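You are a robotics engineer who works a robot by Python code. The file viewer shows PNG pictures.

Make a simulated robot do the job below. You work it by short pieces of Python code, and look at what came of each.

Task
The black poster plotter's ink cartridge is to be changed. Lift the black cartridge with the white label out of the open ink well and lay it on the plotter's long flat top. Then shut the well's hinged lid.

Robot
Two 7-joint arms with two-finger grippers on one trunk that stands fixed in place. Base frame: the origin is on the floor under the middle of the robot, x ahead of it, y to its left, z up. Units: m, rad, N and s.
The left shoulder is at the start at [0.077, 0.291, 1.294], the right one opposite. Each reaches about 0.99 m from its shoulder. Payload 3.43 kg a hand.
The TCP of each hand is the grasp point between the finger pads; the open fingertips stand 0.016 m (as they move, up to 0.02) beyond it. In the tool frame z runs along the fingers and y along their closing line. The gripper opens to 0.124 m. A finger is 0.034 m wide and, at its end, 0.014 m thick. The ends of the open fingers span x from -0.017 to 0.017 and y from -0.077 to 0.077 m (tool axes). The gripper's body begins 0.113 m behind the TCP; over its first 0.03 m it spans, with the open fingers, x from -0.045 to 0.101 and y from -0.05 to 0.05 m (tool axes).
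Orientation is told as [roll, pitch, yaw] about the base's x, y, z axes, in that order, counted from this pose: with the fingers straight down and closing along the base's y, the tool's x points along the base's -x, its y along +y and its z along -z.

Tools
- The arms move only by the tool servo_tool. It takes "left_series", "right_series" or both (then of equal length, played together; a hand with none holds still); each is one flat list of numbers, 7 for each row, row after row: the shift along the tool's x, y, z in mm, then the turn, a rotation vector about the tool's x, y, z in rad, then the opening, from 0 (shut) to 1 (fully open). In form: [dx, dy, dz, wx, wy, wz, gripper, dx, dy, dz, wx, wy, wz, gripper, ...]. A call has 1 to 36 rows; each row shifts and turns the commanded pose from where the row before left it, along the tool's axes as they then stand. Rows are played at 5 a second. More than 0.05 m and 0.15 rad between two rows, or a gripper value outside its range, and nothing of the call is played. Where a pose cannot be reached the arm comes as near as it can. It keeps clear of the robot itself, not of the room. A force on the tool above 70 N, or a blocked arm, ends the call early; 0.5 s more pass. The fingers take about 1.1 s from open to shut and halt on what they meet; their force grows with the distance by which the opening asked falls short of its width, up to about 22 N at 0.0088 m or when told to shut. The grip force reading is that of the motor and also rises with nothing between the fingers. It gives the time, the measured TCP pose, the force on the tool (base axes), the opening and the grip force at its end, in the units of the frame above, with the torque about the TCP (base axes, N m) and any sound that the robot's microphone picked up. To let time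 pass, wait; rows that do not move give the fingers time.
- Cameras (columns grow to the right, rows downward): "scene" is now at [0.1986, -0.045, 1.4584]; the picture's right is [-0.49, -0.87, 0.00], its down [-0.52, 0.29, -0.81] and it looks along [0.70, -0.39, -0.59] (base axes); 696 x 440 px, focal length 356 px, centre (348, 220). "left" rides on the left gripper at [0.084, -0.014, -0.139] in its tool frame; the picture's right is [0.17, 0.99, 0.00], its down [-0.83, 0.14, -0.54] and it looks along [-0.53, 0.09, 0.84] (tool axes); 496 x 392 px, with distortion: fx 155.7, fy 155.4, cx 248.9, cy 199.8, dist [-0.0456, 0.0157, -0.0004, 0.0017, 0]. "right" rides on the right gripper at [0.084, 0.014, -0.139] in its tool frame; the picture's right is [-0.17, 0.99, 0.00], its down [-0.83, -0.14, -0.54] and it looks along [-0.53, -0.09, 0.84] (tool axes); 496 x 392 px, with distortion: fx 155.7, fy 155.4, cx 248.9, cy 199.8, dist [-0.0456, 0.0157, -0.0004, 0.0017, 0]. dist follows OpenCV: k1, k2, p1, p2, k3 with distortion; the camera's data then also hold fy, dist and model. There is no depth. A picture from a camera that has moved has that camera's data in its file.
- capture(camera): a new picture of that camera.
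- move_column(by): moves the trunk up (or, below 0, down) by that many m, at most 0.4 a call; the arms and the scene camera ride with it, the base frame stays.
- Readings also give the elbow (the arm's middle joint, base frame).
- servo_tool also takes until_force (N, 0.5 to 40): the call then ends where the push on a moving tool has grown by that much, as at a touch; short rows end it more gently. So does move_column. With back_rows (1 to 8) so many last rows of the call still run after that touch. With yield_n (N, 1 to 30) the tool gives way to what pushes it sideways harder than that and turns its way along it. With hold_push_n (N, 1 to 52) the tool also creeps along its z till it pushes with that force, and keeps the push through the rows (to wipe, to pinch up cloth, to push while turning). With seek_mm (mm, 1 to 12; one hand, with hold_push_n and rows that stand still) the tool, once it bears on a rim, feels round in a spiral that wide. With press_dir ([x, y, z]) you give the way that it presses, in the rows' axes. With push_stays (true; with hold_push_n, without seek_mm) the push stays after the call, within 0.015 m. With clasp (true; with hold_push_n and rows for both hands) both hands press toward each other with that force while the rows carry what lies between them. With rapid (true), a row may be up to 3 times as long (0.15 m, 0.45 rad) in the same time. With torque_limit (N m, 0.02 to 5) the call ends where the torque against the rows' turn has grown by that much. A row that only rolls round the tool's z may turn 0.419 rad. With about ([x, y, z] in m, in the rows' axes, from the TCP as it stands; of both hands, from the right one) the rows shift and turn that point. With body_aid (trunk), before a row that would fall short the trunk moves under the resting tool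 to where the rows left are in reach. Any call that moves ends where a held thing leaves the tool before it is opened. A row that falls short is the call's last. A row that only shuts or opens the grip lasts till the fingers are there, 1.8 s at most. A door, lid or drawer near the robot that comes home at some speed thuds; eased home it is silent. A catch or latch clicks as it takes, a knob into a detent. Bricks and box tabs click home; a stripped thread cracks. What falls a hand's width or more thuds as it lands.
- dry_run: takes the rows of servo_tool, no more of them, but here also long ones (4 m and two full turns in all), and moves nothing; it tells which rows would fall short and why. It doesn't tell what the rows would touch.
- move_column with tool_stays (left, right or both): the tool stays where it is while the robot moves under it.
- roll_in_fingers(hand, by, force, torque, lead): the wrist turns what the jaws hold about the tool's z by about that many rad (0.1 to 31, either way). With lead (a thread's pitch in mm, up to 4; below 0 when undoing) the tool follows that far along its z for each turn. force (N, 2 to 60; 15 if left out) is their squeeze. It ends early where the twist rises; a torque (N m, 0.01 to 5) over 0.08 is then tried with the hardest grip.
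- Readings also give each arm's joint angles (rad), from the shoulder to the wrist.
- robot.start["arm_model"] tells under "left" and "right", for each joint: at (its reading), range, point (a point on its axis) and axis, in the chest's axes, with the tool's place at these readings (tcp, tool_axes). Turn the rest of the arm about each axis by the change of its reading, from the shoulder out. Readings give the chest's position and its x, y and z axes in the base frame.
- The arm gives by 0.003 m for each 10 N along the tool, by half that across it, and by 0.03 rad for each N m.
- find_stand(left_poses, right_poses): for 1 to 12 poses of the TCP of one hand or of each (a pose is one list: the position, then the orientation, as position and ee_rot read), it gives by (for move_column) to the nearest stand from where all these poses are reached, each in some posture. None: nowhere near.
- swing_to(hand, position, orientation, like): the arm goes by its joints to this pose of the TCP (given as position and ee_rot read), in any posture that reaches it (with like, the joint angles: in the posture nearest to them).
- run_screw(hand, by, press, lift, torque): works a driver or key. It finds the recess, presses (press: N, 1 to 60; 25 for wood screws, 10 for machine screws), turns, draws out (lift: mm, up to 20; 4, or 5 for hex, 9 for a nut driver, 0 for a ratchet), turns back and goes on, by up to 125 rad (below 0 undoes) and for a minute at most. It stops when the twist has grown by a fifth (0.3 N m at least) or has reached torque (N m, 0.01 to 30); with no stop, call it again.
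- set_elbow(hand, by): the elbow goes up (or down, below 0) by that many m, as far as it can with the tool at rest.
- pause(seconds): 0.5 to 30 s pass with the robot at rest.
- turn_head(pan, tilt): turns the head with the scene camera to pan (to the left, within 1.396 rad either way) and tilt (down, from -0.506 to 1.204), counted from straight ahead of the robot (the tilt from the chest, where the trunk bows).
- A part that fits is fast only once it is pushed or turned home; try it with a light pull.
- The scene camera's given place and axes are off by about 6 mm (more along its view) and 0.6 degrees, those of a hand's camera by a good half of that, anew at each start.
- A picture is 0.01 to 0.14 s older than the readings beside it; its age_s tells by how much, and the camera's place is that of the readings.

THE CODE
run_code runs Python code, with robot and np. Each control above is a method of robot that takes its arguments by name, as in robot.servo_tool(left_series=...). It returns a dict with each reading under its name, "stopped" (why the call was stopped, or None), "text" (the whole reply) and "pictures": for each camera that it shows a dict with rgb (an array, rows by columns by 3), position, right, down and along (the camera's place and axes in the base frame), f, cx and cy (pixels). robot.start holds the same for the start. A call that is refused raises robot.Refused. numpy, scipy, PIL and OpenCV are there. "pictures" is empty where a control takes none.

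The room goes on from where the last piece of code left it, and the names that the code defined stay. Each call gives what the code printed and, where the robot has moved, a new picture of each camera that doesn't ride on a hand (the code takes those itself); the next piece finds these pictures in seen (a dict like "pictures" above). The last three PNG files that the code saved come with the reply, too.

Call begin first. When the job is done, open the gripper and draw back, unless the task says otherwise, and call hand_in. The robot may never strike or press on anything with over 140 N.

Request:
begin()

```text
The code runs in /workdir/runs/start0.
time: 0.0
left_position: [0.4311, -0.0564, 1.1939]
left_ee_rot: [-0.001, 0.0, -0.001]
left_force: [0.5, -0.1, 0.0]
left_torque: [-0.02, -0.01, -0.01]
left_finger_gap: 0.124
left_finger_force: 0.0
left_joint angles: [2.932, -0.101, -1.908, 1.714, -0.974, 0.803, -2.798]
left_elbow: [0.3275, 0.2216, 1.5789]
right_position: [0.4452, -0.5524, 1.0743]
right_ee_rot: [0.0, -0.001, -0.001]
right_force: [-0.2, -0.9, 0.2]
right_torque: [-0.01, 0.0, -0.01]
right_finger_gap: 0.124
right_finger_force: 0.1
right_joint angles: [0.115, 2.122, 0.209, 1.944, -1.183, 0.4, 2.183]
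right_elbow: [0.1792, -0.6108, 1.4768]
trunk travel left (down, up): [-0.45, 0.141]
chest position: [0.0584, 0.0001, 1.3028]
chest axes: [[0.8867, -0.0004, -0.4623], [0.0004, 1.0, 0.0], [0.4623, -0.0002, 0.8867]]
head pan, tilt: [-0.51, 0.634]
at 0 s; pictures: scene
```

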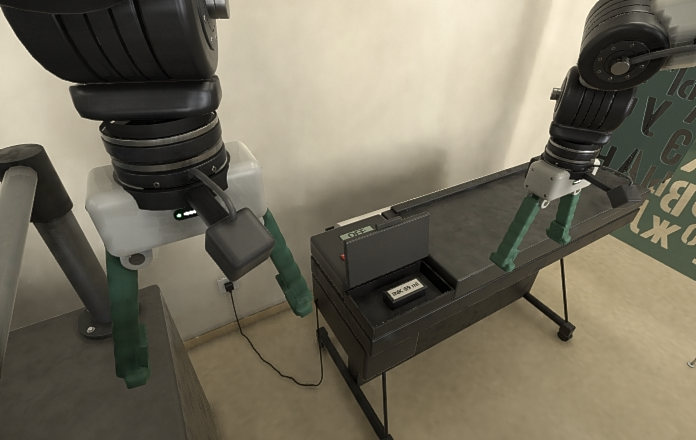

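```python
from PIL import Image
import cv2, pickle
def save(p,name,scale=2,crop=None):
    a=p['rgb'] if isinstance(p,dict) else p
    im=Image.fromarray(np.asarray(a).astype(np.uint8))
    if crop: im=im.crop(crop)
    im=im.resize((int(im.width*scale),int(im.height*scale)),Image.LANCZOS)
    im.save(name)
print(robot.start.keys())
s0=robot.start['pictures']['scene']
print({k:v for k,v in s0.items() if k!='rgb'})
save(s0,'s.png',5,(290,170,490,350))
l0=robot.capture(camera='left')['pictures']['left']
r0=robot.capture(camera='right')['pictures']['right']
print({k:v for k,v in r0.items() if k!='rgb'})
save(l0,'l.png');save(r0,'r.png')
print(robot.start['arm_model'])
```

```text
dict_keys(['stopped', 'text', 'time', 'left_position', 'left_ee_rot', 'left_force', 'left_torque', 'left_finger_gap', 'left_finger_force', 'left_joint angles', 'left_elbow', 'right_position', 'right_ee_rot', 'right_force', 'right_torque', 'right_finger_gap', 'right_finger_force', 'right_joint angles', 'right_elbow', 'trunk travel left (down, up)', 'chest position', 'chest axes', 'head pan, tilt', 'pictures', 'arm_model'])
{'position': array([ 0.1986, -0.045 ,  1.4584]), 'right': array([-0.488 , -0.8728,  0.    ]), 'down': array([-0.5164,  0.2887, -0.8062]), 'along': array([ 0.7037, -0.3934, -0.5916]), 'f': 356.3, 'cx': 348.0, 'cy': 220.0, 'age_s': 0.03}
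{'position': array([ 0.3623, -0.5372,  1.2114]), 'right': array([0.1671, 0.9859, 0.0013]), 'down': array([ 0.8293, -0.1414,  0.5407]), 'along': array([ 0.5333, -0.0893, -0.8412]), 'f': 155.7, 'cx': 248.9, 'cy': 199.8, 'fy': 155.4, 'dist': array([-0.0456,  0.0157, -0.0004,  0.0017,  0.    ]), 'model': 'radial', 'age_s': 0.056}
{'left': {'at': [2.9325, -0.1014, -1.90764, 1.71374, -0.97407, 0.80285, -2.79846], 'range': [[-1.15192, 2.96706], [-0.40143, 2.56563], [-2.56563, 2.56563], [0.03491, 2.51327], [-1.46608, 1.46608], [-2.00713, 2.00713], [-3.00197, 3.00197]], 'point': [[0.02, 0.216, 0.0], [0.02, 0.291, 0.0], [0.0438, 0.2793, 0.1123], [0.1092, 0.2219, 0.3693], [0.1917, -0.0372, 0.3173], [0.2656, -0.0566, 0.2929], [0.2911, -0.0566, 0.2442]], 'axis': [[0.0, -1.0, 0.0], [-0.9782, 0.0, 0.2075], [-0.2065, 0.1012, -0.9732], [0.9302, 0.3289, -0.1631], [-0.2476, 0.234, -0.9402], [0.2985, 0.9416, 0.1557], [-0.4622, -0.0002, 0.8868]], 'slides': [False, False, False, False, False, False, False], 'tcp': [0.3789, -0.0566, 0.0757], 'tool_axes': [[-0.8868, 0.0003, -0.4622], [0.0002, 1.0, 0.0003], [0.4622, 0.0002, -0.8868]]}, 'right': {'at': [0.11572, 2.1218, 0.20996, 1.94342, -1.18281, 0.39916, 2.18376], 'range': [[-1.15192, 2.96706], [-0.40143, 2.56563], [-2.56563, 2.56563], [0.03491, 2.51327], [-1.46608, 1.46608], [-2.00713, 2.00713], [-3.00197, 3.00197]], 'point': [[0.02, -0.2161, 0.0], [0.02, -0.291, 0.0], [0.013, -0.3893, 0.06], [0.0273, -0.6153, 0.2094], [0.2861, -0.5263, 0.2504], [0.3362, -0.5518, 0.1931], [0.3617, -0.5518, 0.1444]], 'axis': [[0.0, -1.0, 0.0], [-0.9933, 0.0, -0.1155], [-0.0605, -0.852, 0.5201], [-0.3033, 0.5121, 0.8036], [0.2899, -0.7538, 0.5897], [0.7254, 0.575, 0.3783], [0.4625, -0.0001, -0.8866]], 'slides': [False, False, False, False, False, False, False],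 'tcp': [0.4495, -0.5519, -0.0241], 'tool_axes': [[-0.8866, 0.0004, -0.4625], [0.0004, 1.0, 0.0001], [0.4625, -0.0001, -0.8866]]}}
at 0 s; pictures: s.png, l.png, r.png
```

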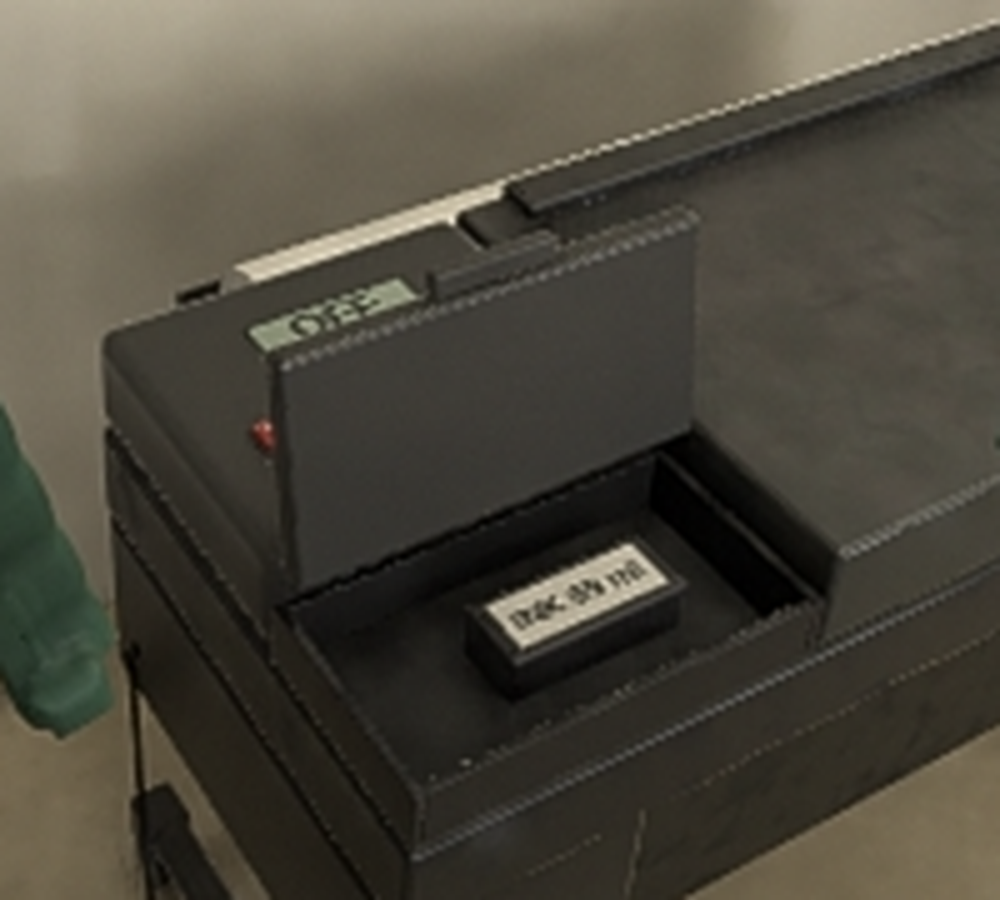

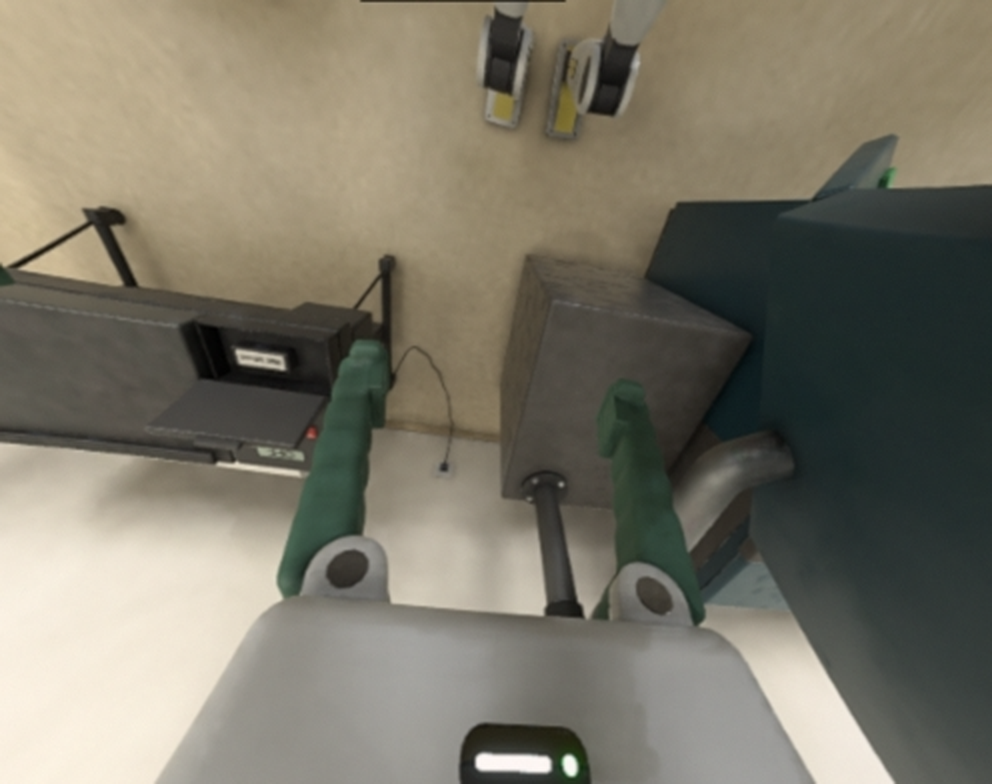

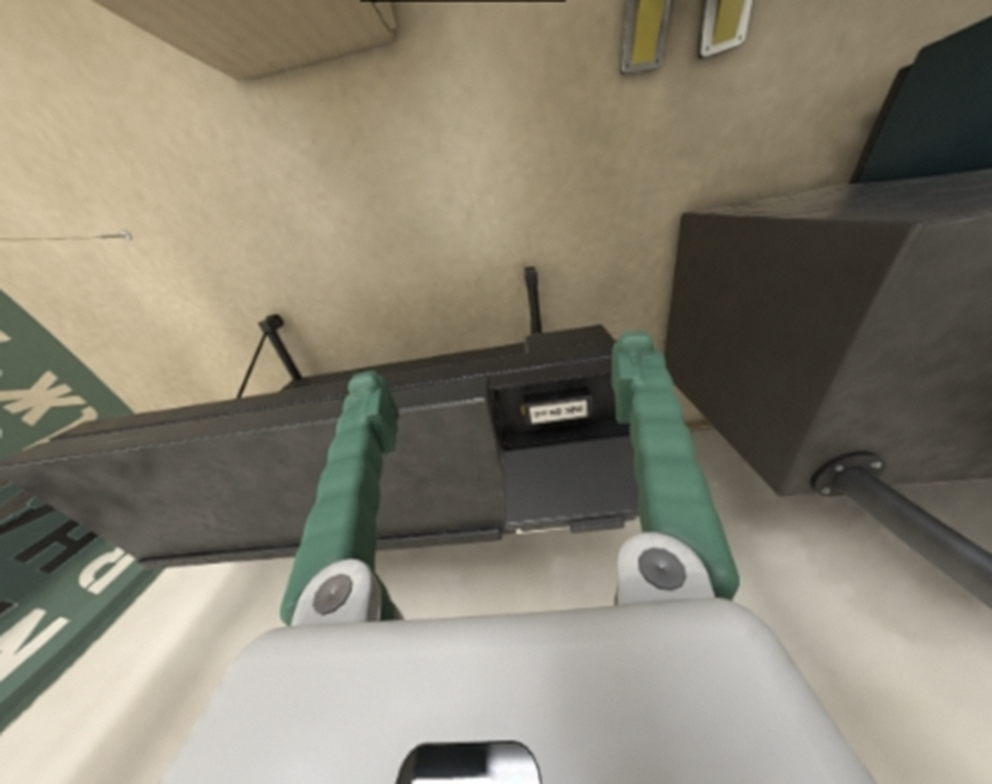

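```python
from scipy.spatial.transform import Rotation as Rot
def ray(p,u,v):
    if 'dist' in p and p.get('dist') is not None:
        K=np.array([[p['f'],0,p['cx']],[0,p.get('fy',p['f']),p['cy']],[0,0,1]])
        x,y=cv2.undistortPointsIter(np.array([[[u,v]]],float),K,np.array(p['dist']),None,None,(3,100,1e-9))[0,0]
    else:
        x,y=(u-p['cx'])/p['f'],(v-p['cy'])/p['f']
    d=x*np.array(p['right'])+y*np.array(p['down'])+np.array(p['along'])
    return np.array(p['position']),d/np.linalg.norm(d)
def tri(*obs):
    A=np.zeros((3,3));b=np.zeros(3);rs=[]
    for p,u,v in obs:
        o,d=ray(p,u,v);M=np.eye(3)-np.outer(d,d);A+=M;b+=M@o;rs.append((o,M))
    X=np.linalg.solve(A,b)
    return X.round(4),[round(float(np.linalg.norm(M@(X-o))),4) for o,M in rs]
def onz(p,u,v,z):
    o,d=ray(p,u,v);return (o+d*(z-o[2])/d[2]).round(4)
def proj(p,X):
    d=np.array(X)-p['position'];x=d@p['right']/(d@p['along']);y=d@p['down']/(d@p['along'])
    if p.get('dist') is not None:
        k1,k2,p1,p2,k3=p['dist'];r2=x*x+y*y;c=1+k1*r2+k2*r2*r2
        x,y=x*c+2*p1*x*y+p2*(r2+2*x*x),y*c+p1*(r2+2*y*y)+2*p2*x*y
    return np.array([p['cx']+p['f']*x,p['cy']+p.get('fy',p['f'])*y])
S=lambda x,y:(s0,290+x/5-.5,170+y/5-.5)
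L=lambda x,y:(l0,x/2-.5,y/2-.5)
R=lambda x,y:(r0,x/2-.5,y/2-.5)
print('label',tri(S(575,597),L(261,359),R(558,411)))
print('lid top right',tri(S(697,218),L(147,428),R(505,524)))
print('lid top left',tri(S(280,362),L(295,446)))
print('lid bot right',tri(S(693,428),L(199,380),R(503,451)))
print('top front corner',tri(S(840,550),L(181,324),R(485,399)))
print('red',tri(S(263,433),L(312,433)))
save(l0,'l.png',8,(60,135,190,245));save(r0,'r.png',8,(215,155,335,280))
```

```text
label (array([ 0.6765, -0.4868,  0.7796]), [0.0085, 0.008, 0.0028])
lid top right (array([ 0.7456, -0.5921,  0.9375]), [0.0051, 0.0053, 0.0018])
lid top left (array([ 0.6727, -0.3042,  1.0095]), [0.0009, 0.0009])
lid bot right (array([ 0.716 , -0.588 ,  0.8203]), [0.0076, 0.0084, 0.0044])
top front corner (array([ 0.6144, -0.5995,  0.8076]), [0.0056, 0.0039, 0.0024])
red (array([ 0.6753, -0.2977,  0.9743]), [0.0019, 0.0019])
at 0 s; pictures: l.png, r.png
```

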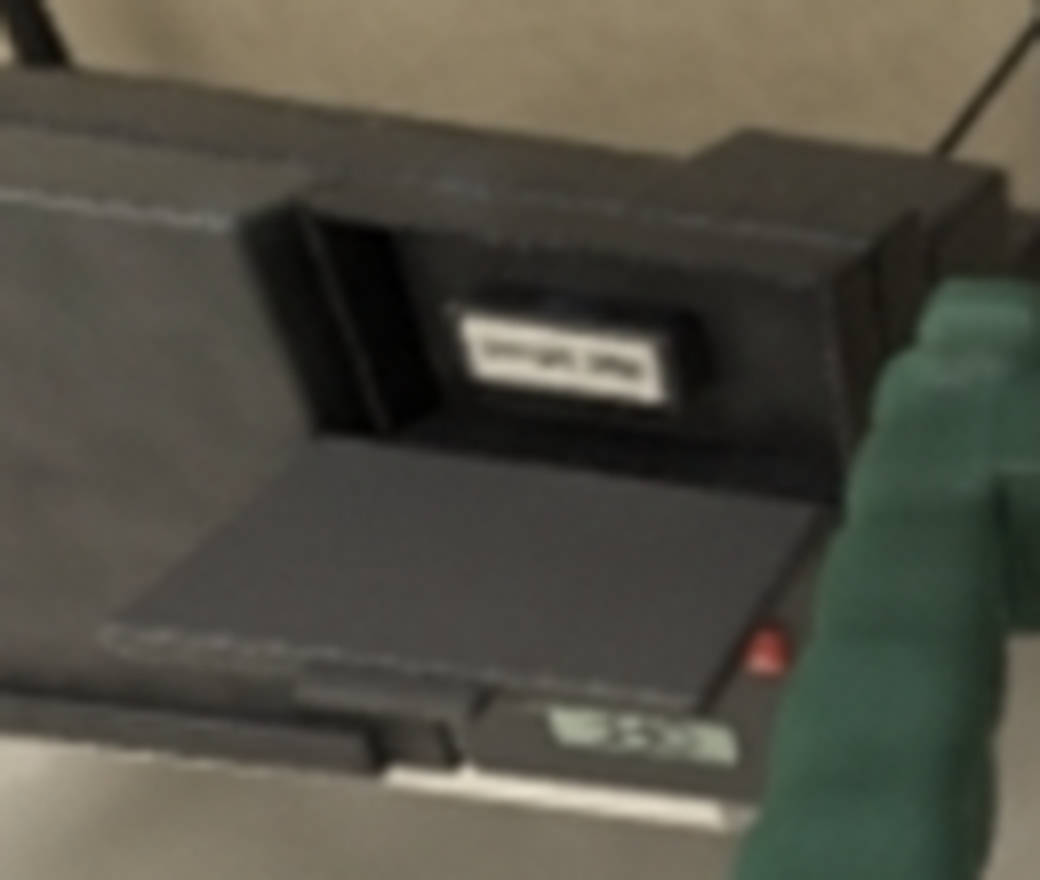

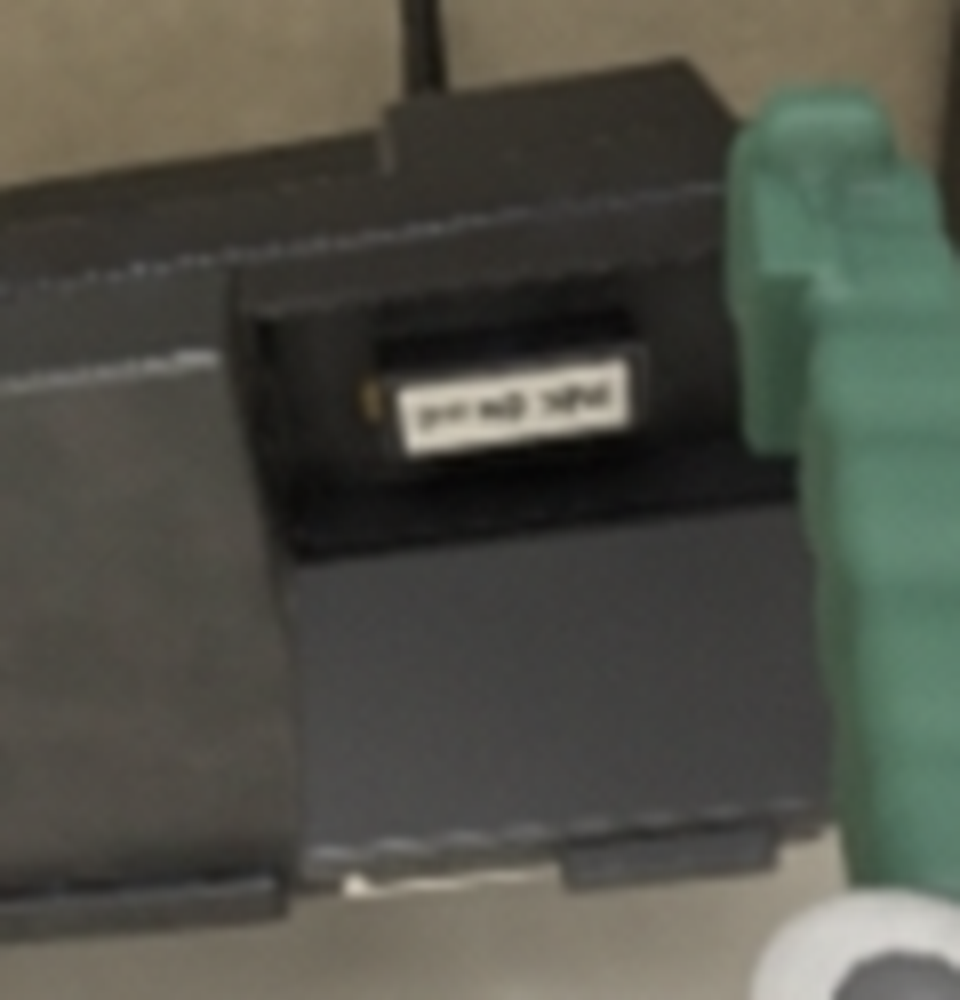

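```python
R0=np.diag([-1.,1,-1])
st=dict(robot.start)
def Rm(rpy): return Rot.from_euler('xyz',rpy).as_matrix()@R0
def rpy(Rx): return Rot.from_matrix(Rx@R0.T).as_euler('xyz')
def upd(r):
    for k,v in r.items():
        if k not in('pictures',): st[k]=v
    return r
def pose(h): return np.array(st[h+'_position'],float),Rm(st[h+'_ee_rot'])
def show(r,h='right'):
    print('t',r.get('time'),'stop',r['stopped'],'pos',np.round(r[h+'_position'],4),'rot',np.round(r[h+'_ee_rot'],3),'F',r[h+'_force'],'T',r[h+'_torque'],'gap',r[h+'_finger_gap'],r[h+'_finger_force'],'elb',r[h+'_elbow'])
    for ln in r['text'].split('\n'):
        if any(w in ln.lower() for w in ('sound','short','heard','click','thud','microph')): print('   >>',ln)
grip={'left':1.0,'right':1.0}
def rows_to(h,wps,step=0.03,astep=0.1,start=None):
    p,Rr=start if start else pose(h);rows=[]
    for (q,Rq,g) in wps:
        q=np.array(q,float)
        if Rq is None: Rq=Rr
        if g is None: g=grip[h]
        rv=Rot.from_matrix(Rr.T@Rq).as_rotvec()
        n=max(1,int(np.ceil(np.linalg.norm(q-p)/step-1e-6)),int(np.ceil(np.linalg.norm(rv)/astep-1e-6)))
        d=(q-p)/n
        for i in range(n):
            rows.append(list(Rr.T@d*1000)+list(rv/n)+[g]);Rr=Rr@Rot.from_rotvec(rv/n).as_matrix()
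        p=q
    return rows
def flat(rows): return [float(x) for r in rows for x in r]
def go(h,q,Rq=None,g=None,step=0.03,astep=0.1,**kw):
    return path(h,[(q,Rq,g)],step,astep,**kw)
def path(h,wps,step=0.03,astep=0.1,**kw):
    rows=rows_to(h,wps,step,astep)
    for i in range(0,len(rows),36):
        r=upd(robot.servo_tool(**{h+'_series':flat(rows[i:i+36])},**kw))
        if r['stopped']: break
    grip[h]=rows[-1][6]
    show(r,h);return r
def dry(h,wps):
    rows=rows_to(h,wps,0.2,0.5)
    r=robot.dry_run(**{h+'_series':flat(rows)});print(r['text']);return r
def cap(c): return robot.capture(camera=c)['pictures'][c]
dry('right',[([0.62,-0.49,1.03],R0,None),([0.675,-0.487,0.95],R0,None),([0.675,-0.487,0.77],R0,None)])
r=go('right',[0.60,-0.42,1.02],R0)
print(r['text']);print(r['pictures'].keys())
r1=cap('right');save(r1,'r1.png',2)
r=go('right',[0.60,-0.58,1.02],R0)
r2=cap('right');save(r2,'r2.png',2)
```

```text
right hand would fall short: row 3 (row 3: joint 1, 2 at its end (1 is at the shoulder); short by 0.045 m and 0.0 rad; another posture of the arm reaches the last pose; with body_aid the robot looks for a place from which the rows are in reach)
t 2.2 stop None pos [ 0.6011 -0.4184  1.0209] rot [ 0.    -0.001 -0.001] F [0.1, -0.9, -0.1] T [0.04, -0.01, -0.01] gap 0.124 0.1 elb [0.3494, -0.519, 1.4411]
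time: 2.2
left_position: [0.4307, -0.0564, 1.1941]
left_ee_rot: [-0.001, 0.0, -0.001]
left_force: [-1.0, -0.2, 0.6]
left_torque: [0.02, -0.01, 0.02]
left_finger_gap: 0.124
left_finger_force: 0.0
left_joint angles: [2.936, -0.101, -1.908, 1.712, -0.976, 0.805, -2.8]
left_elbow: [0.3266, 0.2198, 1.5796]
right_position: [0.6011, -0.4184, 1.0209]
right_ee_rot: [0.0, -0.001, -0.001]
right_force: [0.1, -0.9, -0.1]
right_torque: [0.04, -0.01, -0.01]
right_finger_gap: 0.124
right_finger_force: 0.1
right_joint angles: [-0.517, 2.456, 0.709, 1.592, -1.089, 0.424, 2.391]
right_elbow: [0.3494, -0.519, 1.4411]
right joints allow a turn about the tool's z of: [0.698, -5.411]
trunk travel left (down, up): [-0.45, 0.141]
chest position: [0.0589, -0.0006, 1.3035]
chest axes: [[0.8864, 0.0002, -0.4629], [-0.0001, 1.0, 0.0002], [0.4629, -0.0001, 0.8864]]
head pan, tilt: [-0.51, 0.634]
dict_keys([])
t 4.0 stop None pos [ 0.5997 -0.5811  1.0183] rot [ 0.001 -0.001 -0.001] F [-0.2, 0.1, 0.2] T [0.01, -0.05, 0.0] gap 0.124 0.1 elb [0.3255, -0.5585, 1.4258]
at 4 s; pictures: scene, r1.png, r2.png
```

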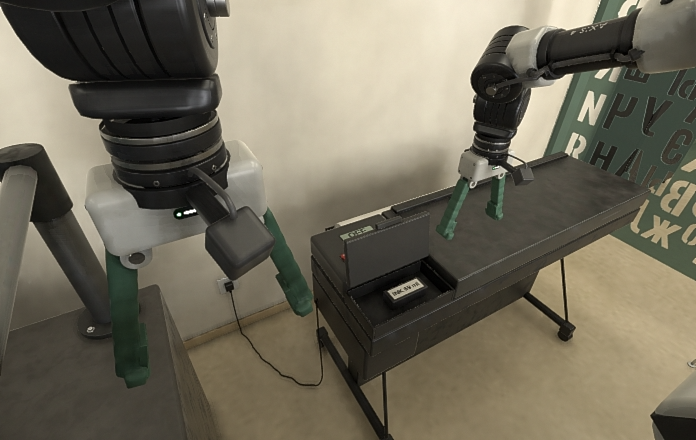

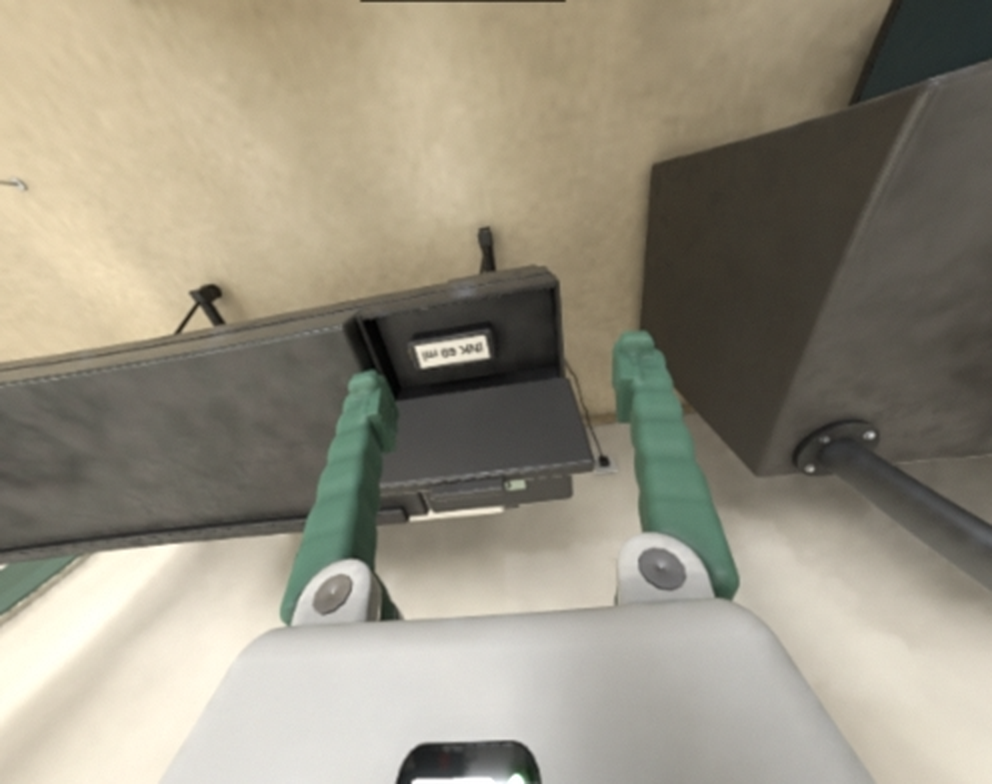

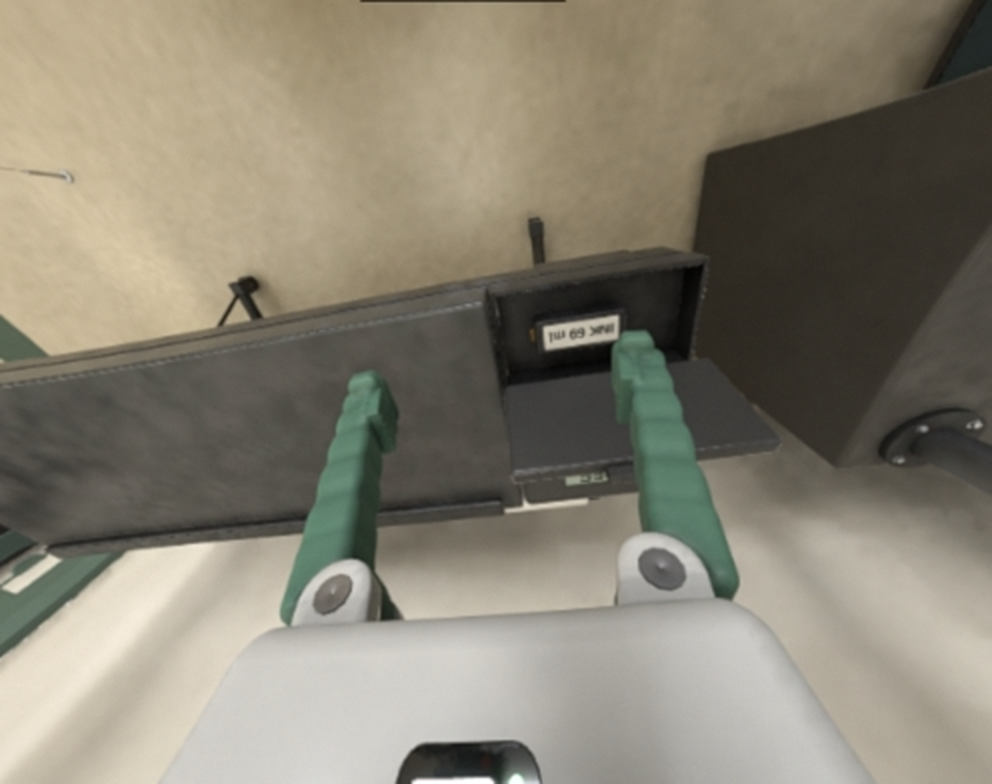

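```python
def bright(p,g=0.6): return (255*(p['rgb']/255.)**g).astype(np.uint8)
save(bright(r1),'r1.png',7,(160,120,310,270));save(bright(r2),'r2.png',7,(235,115,400,265))
save(bright(s0),'s.png',7,(320,195,470,345))
```

```text
at 4 s; pictures: r1.png, r2.png, s.png
```

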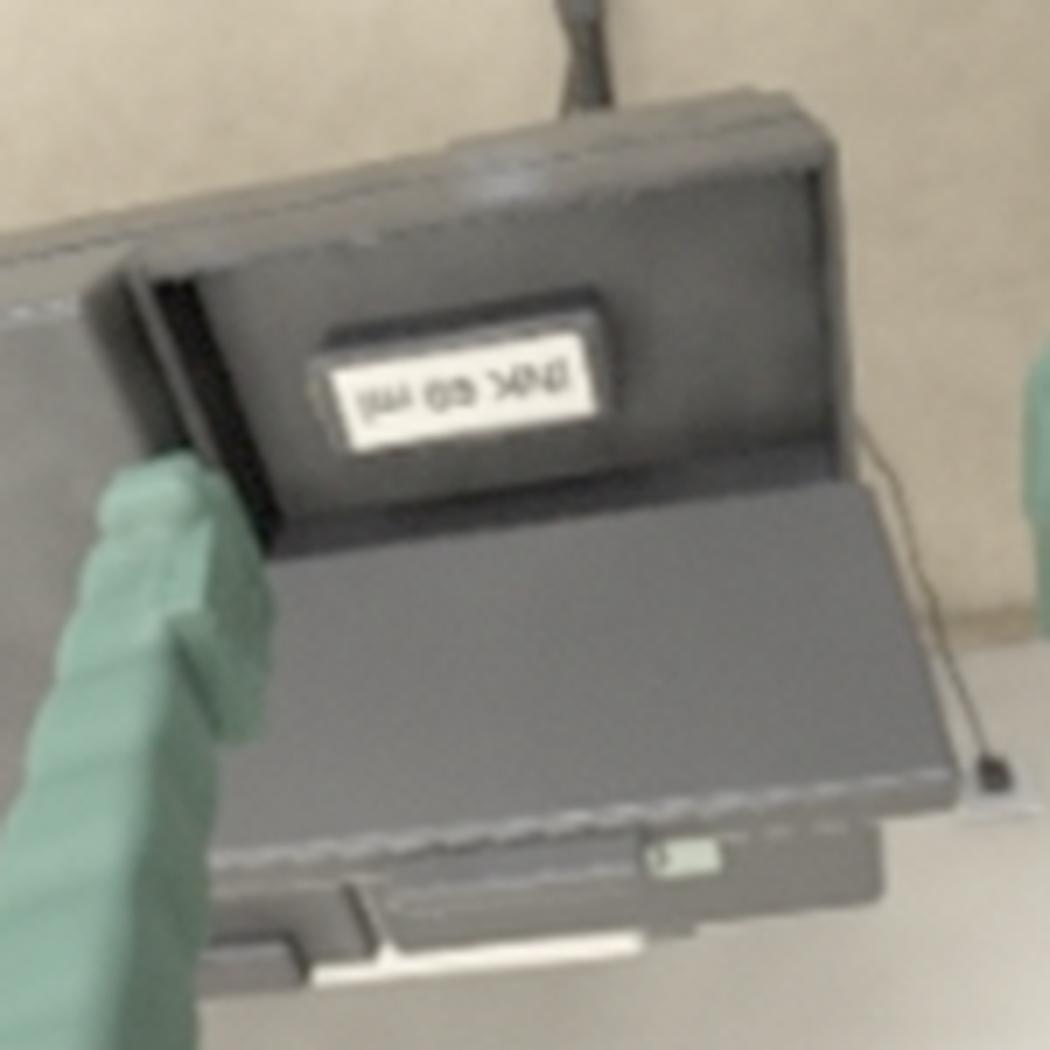

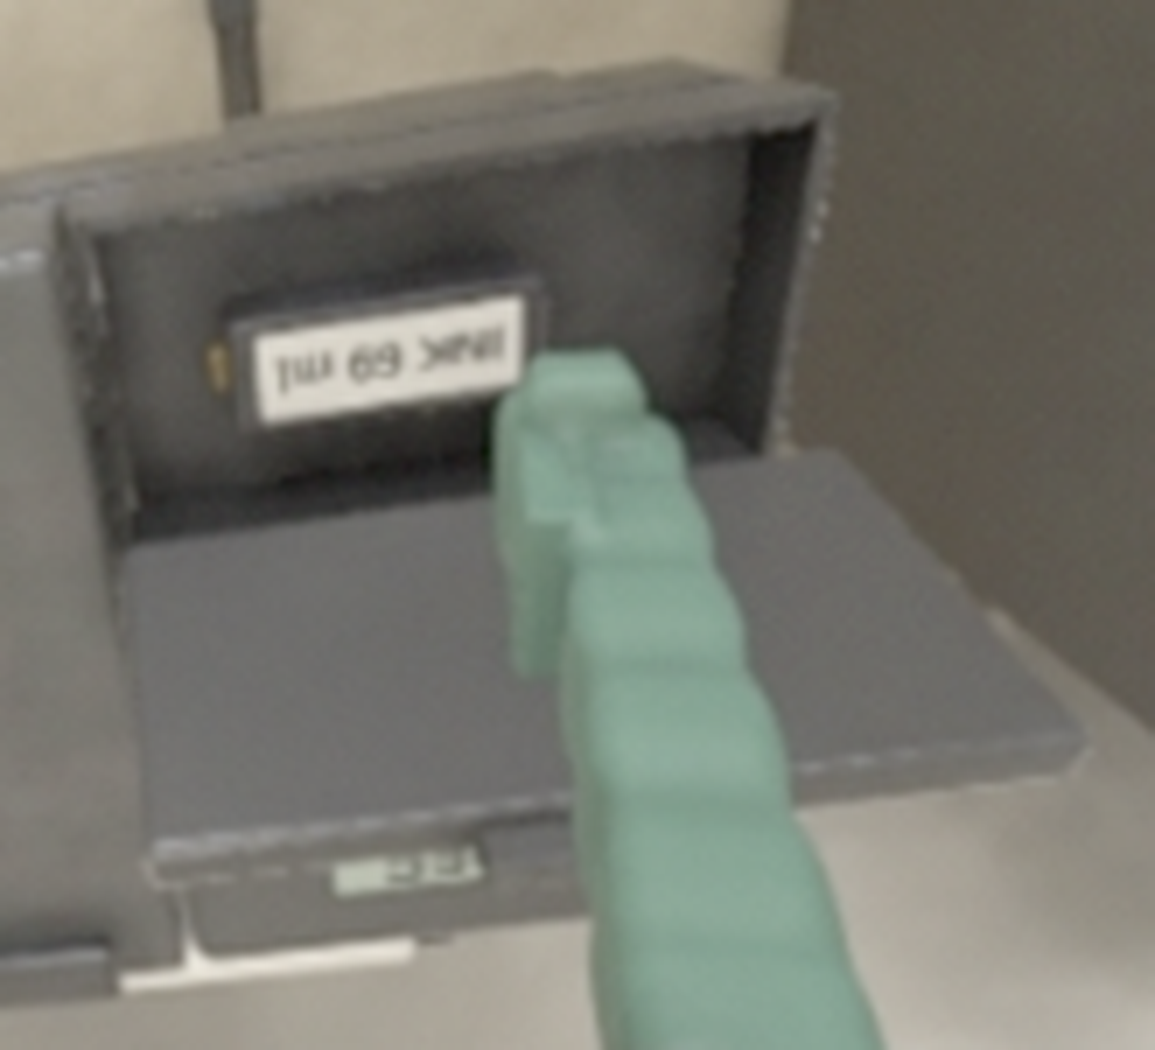

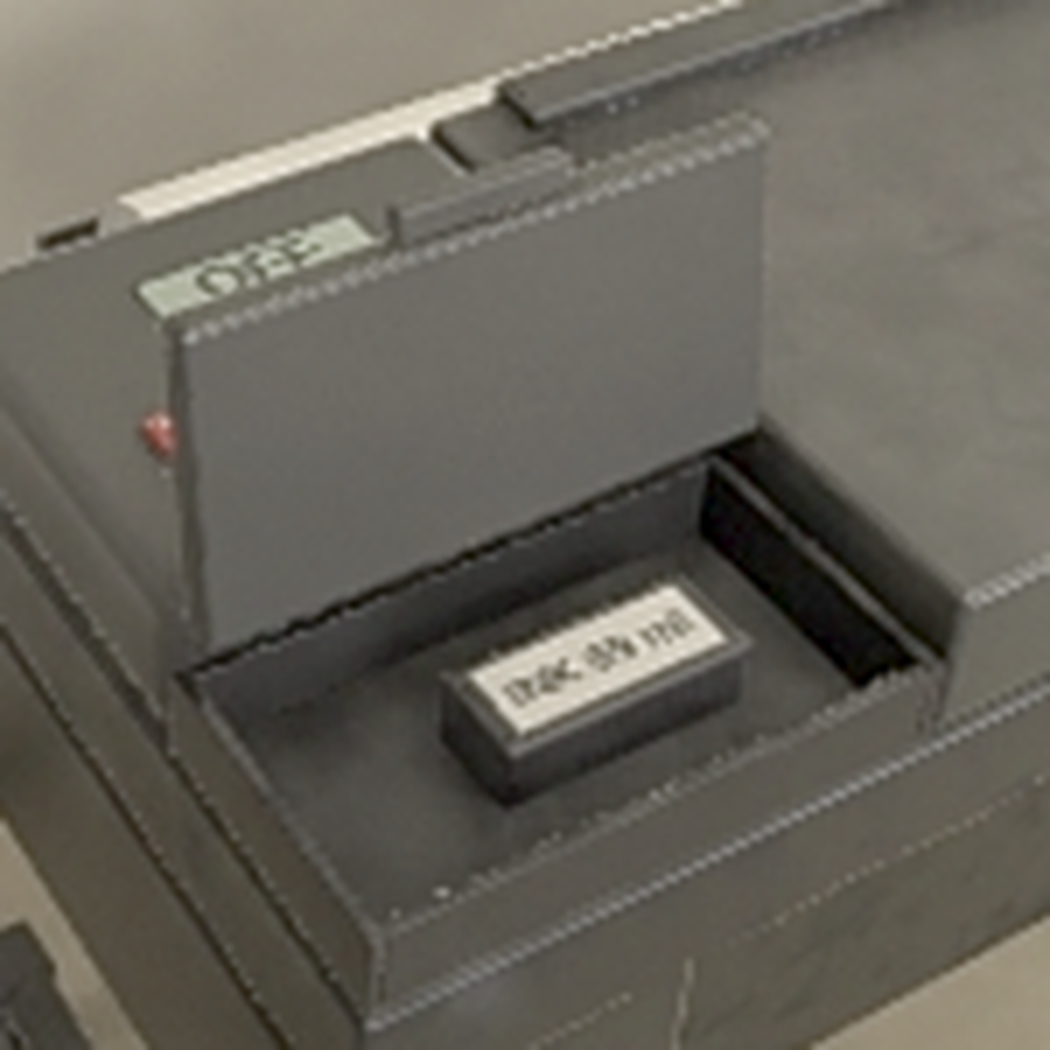

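```python
A=lambda x,y:(r1,160+x/7-.5,120+y/7-.5)
B=lambda x,y:(r2,235+x/7-.5,115+y/7-.5)
S=lambda x,y:(s0,320+x/7-.5,195+y/7-.5)
Rr0=lambda x,y:(r0,215+x/8-.5,155+y/8-.5)
def t(n,*o):
    print(n,'all',tri(*o),' hand only',tri(*[x for x in o if x[0] is not s0]) if len([x for x in o if x[0] is not s0])>1 else '')
t('label near right',A(329,372),B(254,337),S(730,638),Rr0(397,390))
t('label near left',A(585,331),B(525,294),S(522,738),Rr0(629,358))
t('label far right',A(354,452),B(262,425),S(675,584),Rr0(407,456))
t('label far left',A(599,412),B(524,385),S(468,678),Rr0(632,424))
t('cart near right',A(308,357),B(233,322),S(752,642))
t('cart near left',A(601,312),B(541,277),S(513,755))
t('cart near left bottom',A(597,288),S(510,805))
t('well near left',A(828,162),B(828,108),S(378,932))
t('well near right',A(140,275),B(80,228),S(935,667))
t('well far left',A(848,480),B(772,455),S(195,682))
t('lid top left',A(955,772),B(1085,735),S(187,340))
t('lid top left back',A(955,805),B(1075,770),S(168,322))
t('lid top right',B(155,852),S(768,135),Rr0(305,857))
t('lid bot left',A(865,485),B(838,452),S(210,655))
t('lid bot right',B(125,552),S(760,425),Rr0(295,567))
t('top corner',A(85,305),B(45,258),S(965,600),Rr0(220,355))
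t('handle right',A(385,900),S(565,150),Rr0(565,885))
t('handle left',A(640,870),S(395,205),Rr0(775,865))
t('rail',A(300,975),B(108,990),S(500,90))
t('red',S(158,432),(l0,60+767/8-.5,135+652/8-.5))
```

```text
label near right all (array([ 0.6583, -0.5344,  0.7775]), [0.006, 0.0033, 0.0073, 0.0013])  hand only (array([ 0.6503, -0.5351,  0.791 ]), [0.0004, 0.0004, 0.0001])
label near left all (array([ 0.6583, -0.4384,  0.7767]), [0.0048, 0.0031, 0.0051, 0.0018])  hand only (array([ 0.6513, -0.4416,  0.7893]), [0.0004, 0.001, 0.0006])
label far right all (array([ 0.6925, -0.5347,  0.7768]), [0.0066, 0.0027, 0.0064, 0.0023])  hand only (array([ 0.6824, -0.5351,  0.7932]), [0.0002, 0.0004, 0.0004])
label far left all (array([ 0.6919, -0.4381,  0.7767]), [0.006, 0.0023, 0.0049, 0.0023])  hand only (array([ 0.6824, -0.4418,  0.7924]), [0.0004, 0.0007, 0.0008])
cart near right all (array([ 0.6516, -0.5404,  0.7769]), [0.0063, 0.0031, 0.0082])  hand only (array([ 0.6443, -0.5415,  0.7892]), [0.0003, 0.0003])
cart near left all (array([ 0.6534, -0.4319,  0.7739]), [0.0046, 0.0026, 0.0059])  hand only (array([ 0.6475, -0.4351,  0.7838]), [0.0002, 0.0002])
cart near left bottom all (array([ 0.6574, -0.4356,  0.7408]), [0.0053, 0.0053])  hand only 
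well near left all (array([ 0.61  , -0.3467,  0.7821]), [0.0051, 0.0036, 0.0049])  hand only (array([ 0.6044, -0.354 ,  0.7976]), [0.0013, 0.0013])
well near right all (array([ 0.6087, -0.5877,  0.7819]), [0.0056, 0.0029, 0.0072])  hand only (array([ 0.6037, -0.5875,  0.7938]), [0.0007, 0.0007])
well far left all (array([ 0.7329, -0.3466,  0.7822]), [0.0058, 0.0031, 0.0044])  hand only (array([ 0.7206, -0.3548,  0.8005]), [0.0, 0.0])
lid top left all (array([ 0.7384, -0.3455,  0.9397]), [0.005, 0.003, 0.0029])  hand only (array([ 0.7268, -0.3531,  0.9501]), [0.0005, 0.0005])
lid top left back all (array([ 0.7503, -0.345 ,  0.9398]), [0.0055, 0.0033, 0.0029])  hand only (array([ 0.7371, -0.3535,  0.9517]), [0.0004, 0.0004])
lid top right all (array([ 0.7469, -0.5901,  0.9326]), [0.0018, 0.0009, 0.0026])  hand only (array([ 0.7267, -0.5879,  0.95  ]), [0.0006, 0.0006])
lid bot left all (array([ 0.717 , -0.3439,  0.8141]), [0.0069, 0.004, 0.0043])  hand only (array([ 0.7032, -0.3543,  0.8356]), [0.0003, 0.0003])
lid bot right all (array([ 0.7224, -0.5896,  0.807 ]), [0.004, 0.0028, 0.0013])  hand only (array([ 0.7085, -0.5885,  0.824 ]), [0.0013, 0.0013])
top corner all (array([ 0.6103, -0.5987,  0.808 ]), [0.0048, 0.0034, 0.0082, 0.0017])  hand only (array([ 0.6052, -0.5985,  0.8166]), [0.0005, 0.0006, 0.0007])
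handle right all (array([ 0.7501, -0.505 ,  0.9532]), [0.0073, 0.0051, 0.0026])  hand only (array([ 0.7316, -0.5043,  0.9666]), [0.0004, 0.0004])
handle left all (array([ 0.7527, -0.4344,  0.9519]), [0.0064, 0.0036, 0.0032])  hand only (array([ 0.732 , -0.4372,  0.9667]), [0.0012, 0.0012])
rail all (array([ 0.9659, -0.641 ,  0.8049]), [0.0087, 0.003, 0.0059])  hand only (array([ 0.935 , -0.6334,  0.8281]), [0.002, 0.002])
red all (array([ 0.6724, -0.2961,  0.9772]), [0.0021, 0.0021])  hand only
at 4 s; pictures: none, as the robot has not moved
```

```python
def P(p,r): return list(map(float,p))+list(map(float,r))
for pit in (-0.2,-0.3,-0.45):
    print(pit,Rm([0,pit,0])[:,2])
    print(robot.find_stand(right_poses=[P([0.668,-0.488,0.77],[0,pit,0]),P([0.64,-0.488,0.9],[0,pit,0]),P([0.69,-0.75,0.835],[0,pit,0])])['text'])
    dry('right',[([0.62,-0.49,0.95],Rm([0,pit,0]),None),([0.668,-0.488,0.77],Rm([0,pit,0]),None)])
r=upd(robot.turn_head(pan=0.4,tilt=0.5))
sl=cap('scene');save(sl,'sl.png',1.5)
r=upd(robot.turn_head(pan=-0.65,tilt=0.7))
```

```text
-0.2 [ 0.19866933  0.         -0.98006658]
by: -0.3
every row is in reach
-0.3 [ 0.29552021  0.         -0.95533649]
by: -0.3
every row is in reach
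-0.45 [ 0.43496553  0.         -0.9004471 ]
by: -0.3
every row is in reach
at 7 s; pictures: scene, sl.png
```

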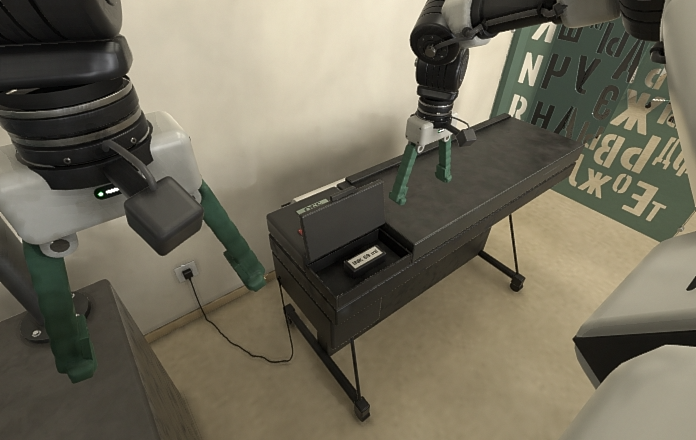

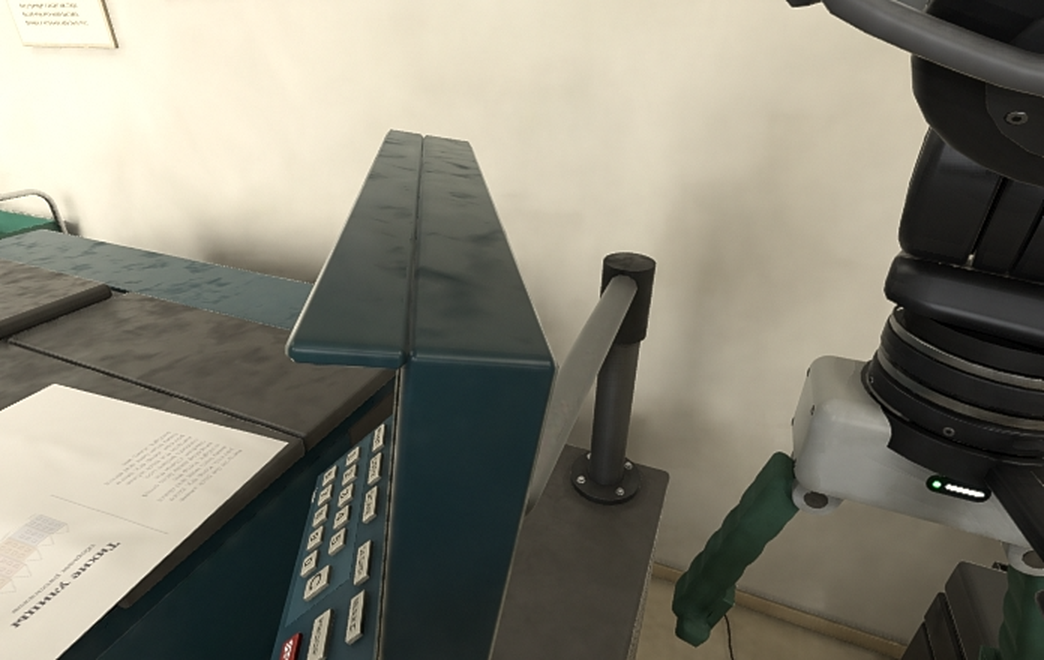

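```python
Rg=Rm([0,-0.3,0]);zg=Rg[:,2]
G=np.array([0.668,-0.488,0.772])
r=go('right',G-zg*0.2+[0,-0.03,0],Rg)
r=go('right',G-zg*0.15+[0,-0.03,0],Rg)
robot.pause(seconds=0.5)
r3=cap('right')
r=go('right',G-zg*0.15+[0,0.04,0],Rg)
robot.pause(seconds=0.5)
r4=cap('right')
r=go('right',G-zg*0.11,Rg)
robot.pause(seconds=0.5)
r5=cap('right')
for n,p in (('r3',r3),('r4',r4),('r5',r5)): save(bright(p),n+'.png',4,(120,90,400,330))
```

```text
t 8.3 stop None pos [ 0.6113 -0.5184  0.9616] rot [-0.007 -0.295  0.007] F [0.3, 0.3, -0.2] T [-0.02, 0.0, 0.0] gap 0.124 0.0 elb [0.2814, -0.6008, 1.3952]
t 9.2 stop None pos [ 0.6222 -0.5161  0.9162] rot [ 0.006 -0.3    0.001] F [0.2, 0.5, 0.4] T [-0.01, -0.01, 0.0] gap 0.124 0.0 elb [0.3047, -0.5953, 1.3748]
t 10.6 stop None pos [ 0.622  -0.4458  0.9144] rot [ 0.003 -0.301 -0.009] F [-1.3, 0.2, 0.3] T [-0.01, -0.02, 0.01] gap 0.124 0.1 elb [0.3334, -0.5676, 1.3825]
t 12.0 stop None pos [ 0.6372 -0.4901  0.88  ] rot [ 0.    -0.295  0.003] F [0.0, -0.1, -0.4] T [-0.01, -0.01, 0.01] gap 0.124 0.1 elb [0.3358, -0.5748, 1.3554]
at 12 s; pictures: scene, r3.png, r4.png, r5.png
```

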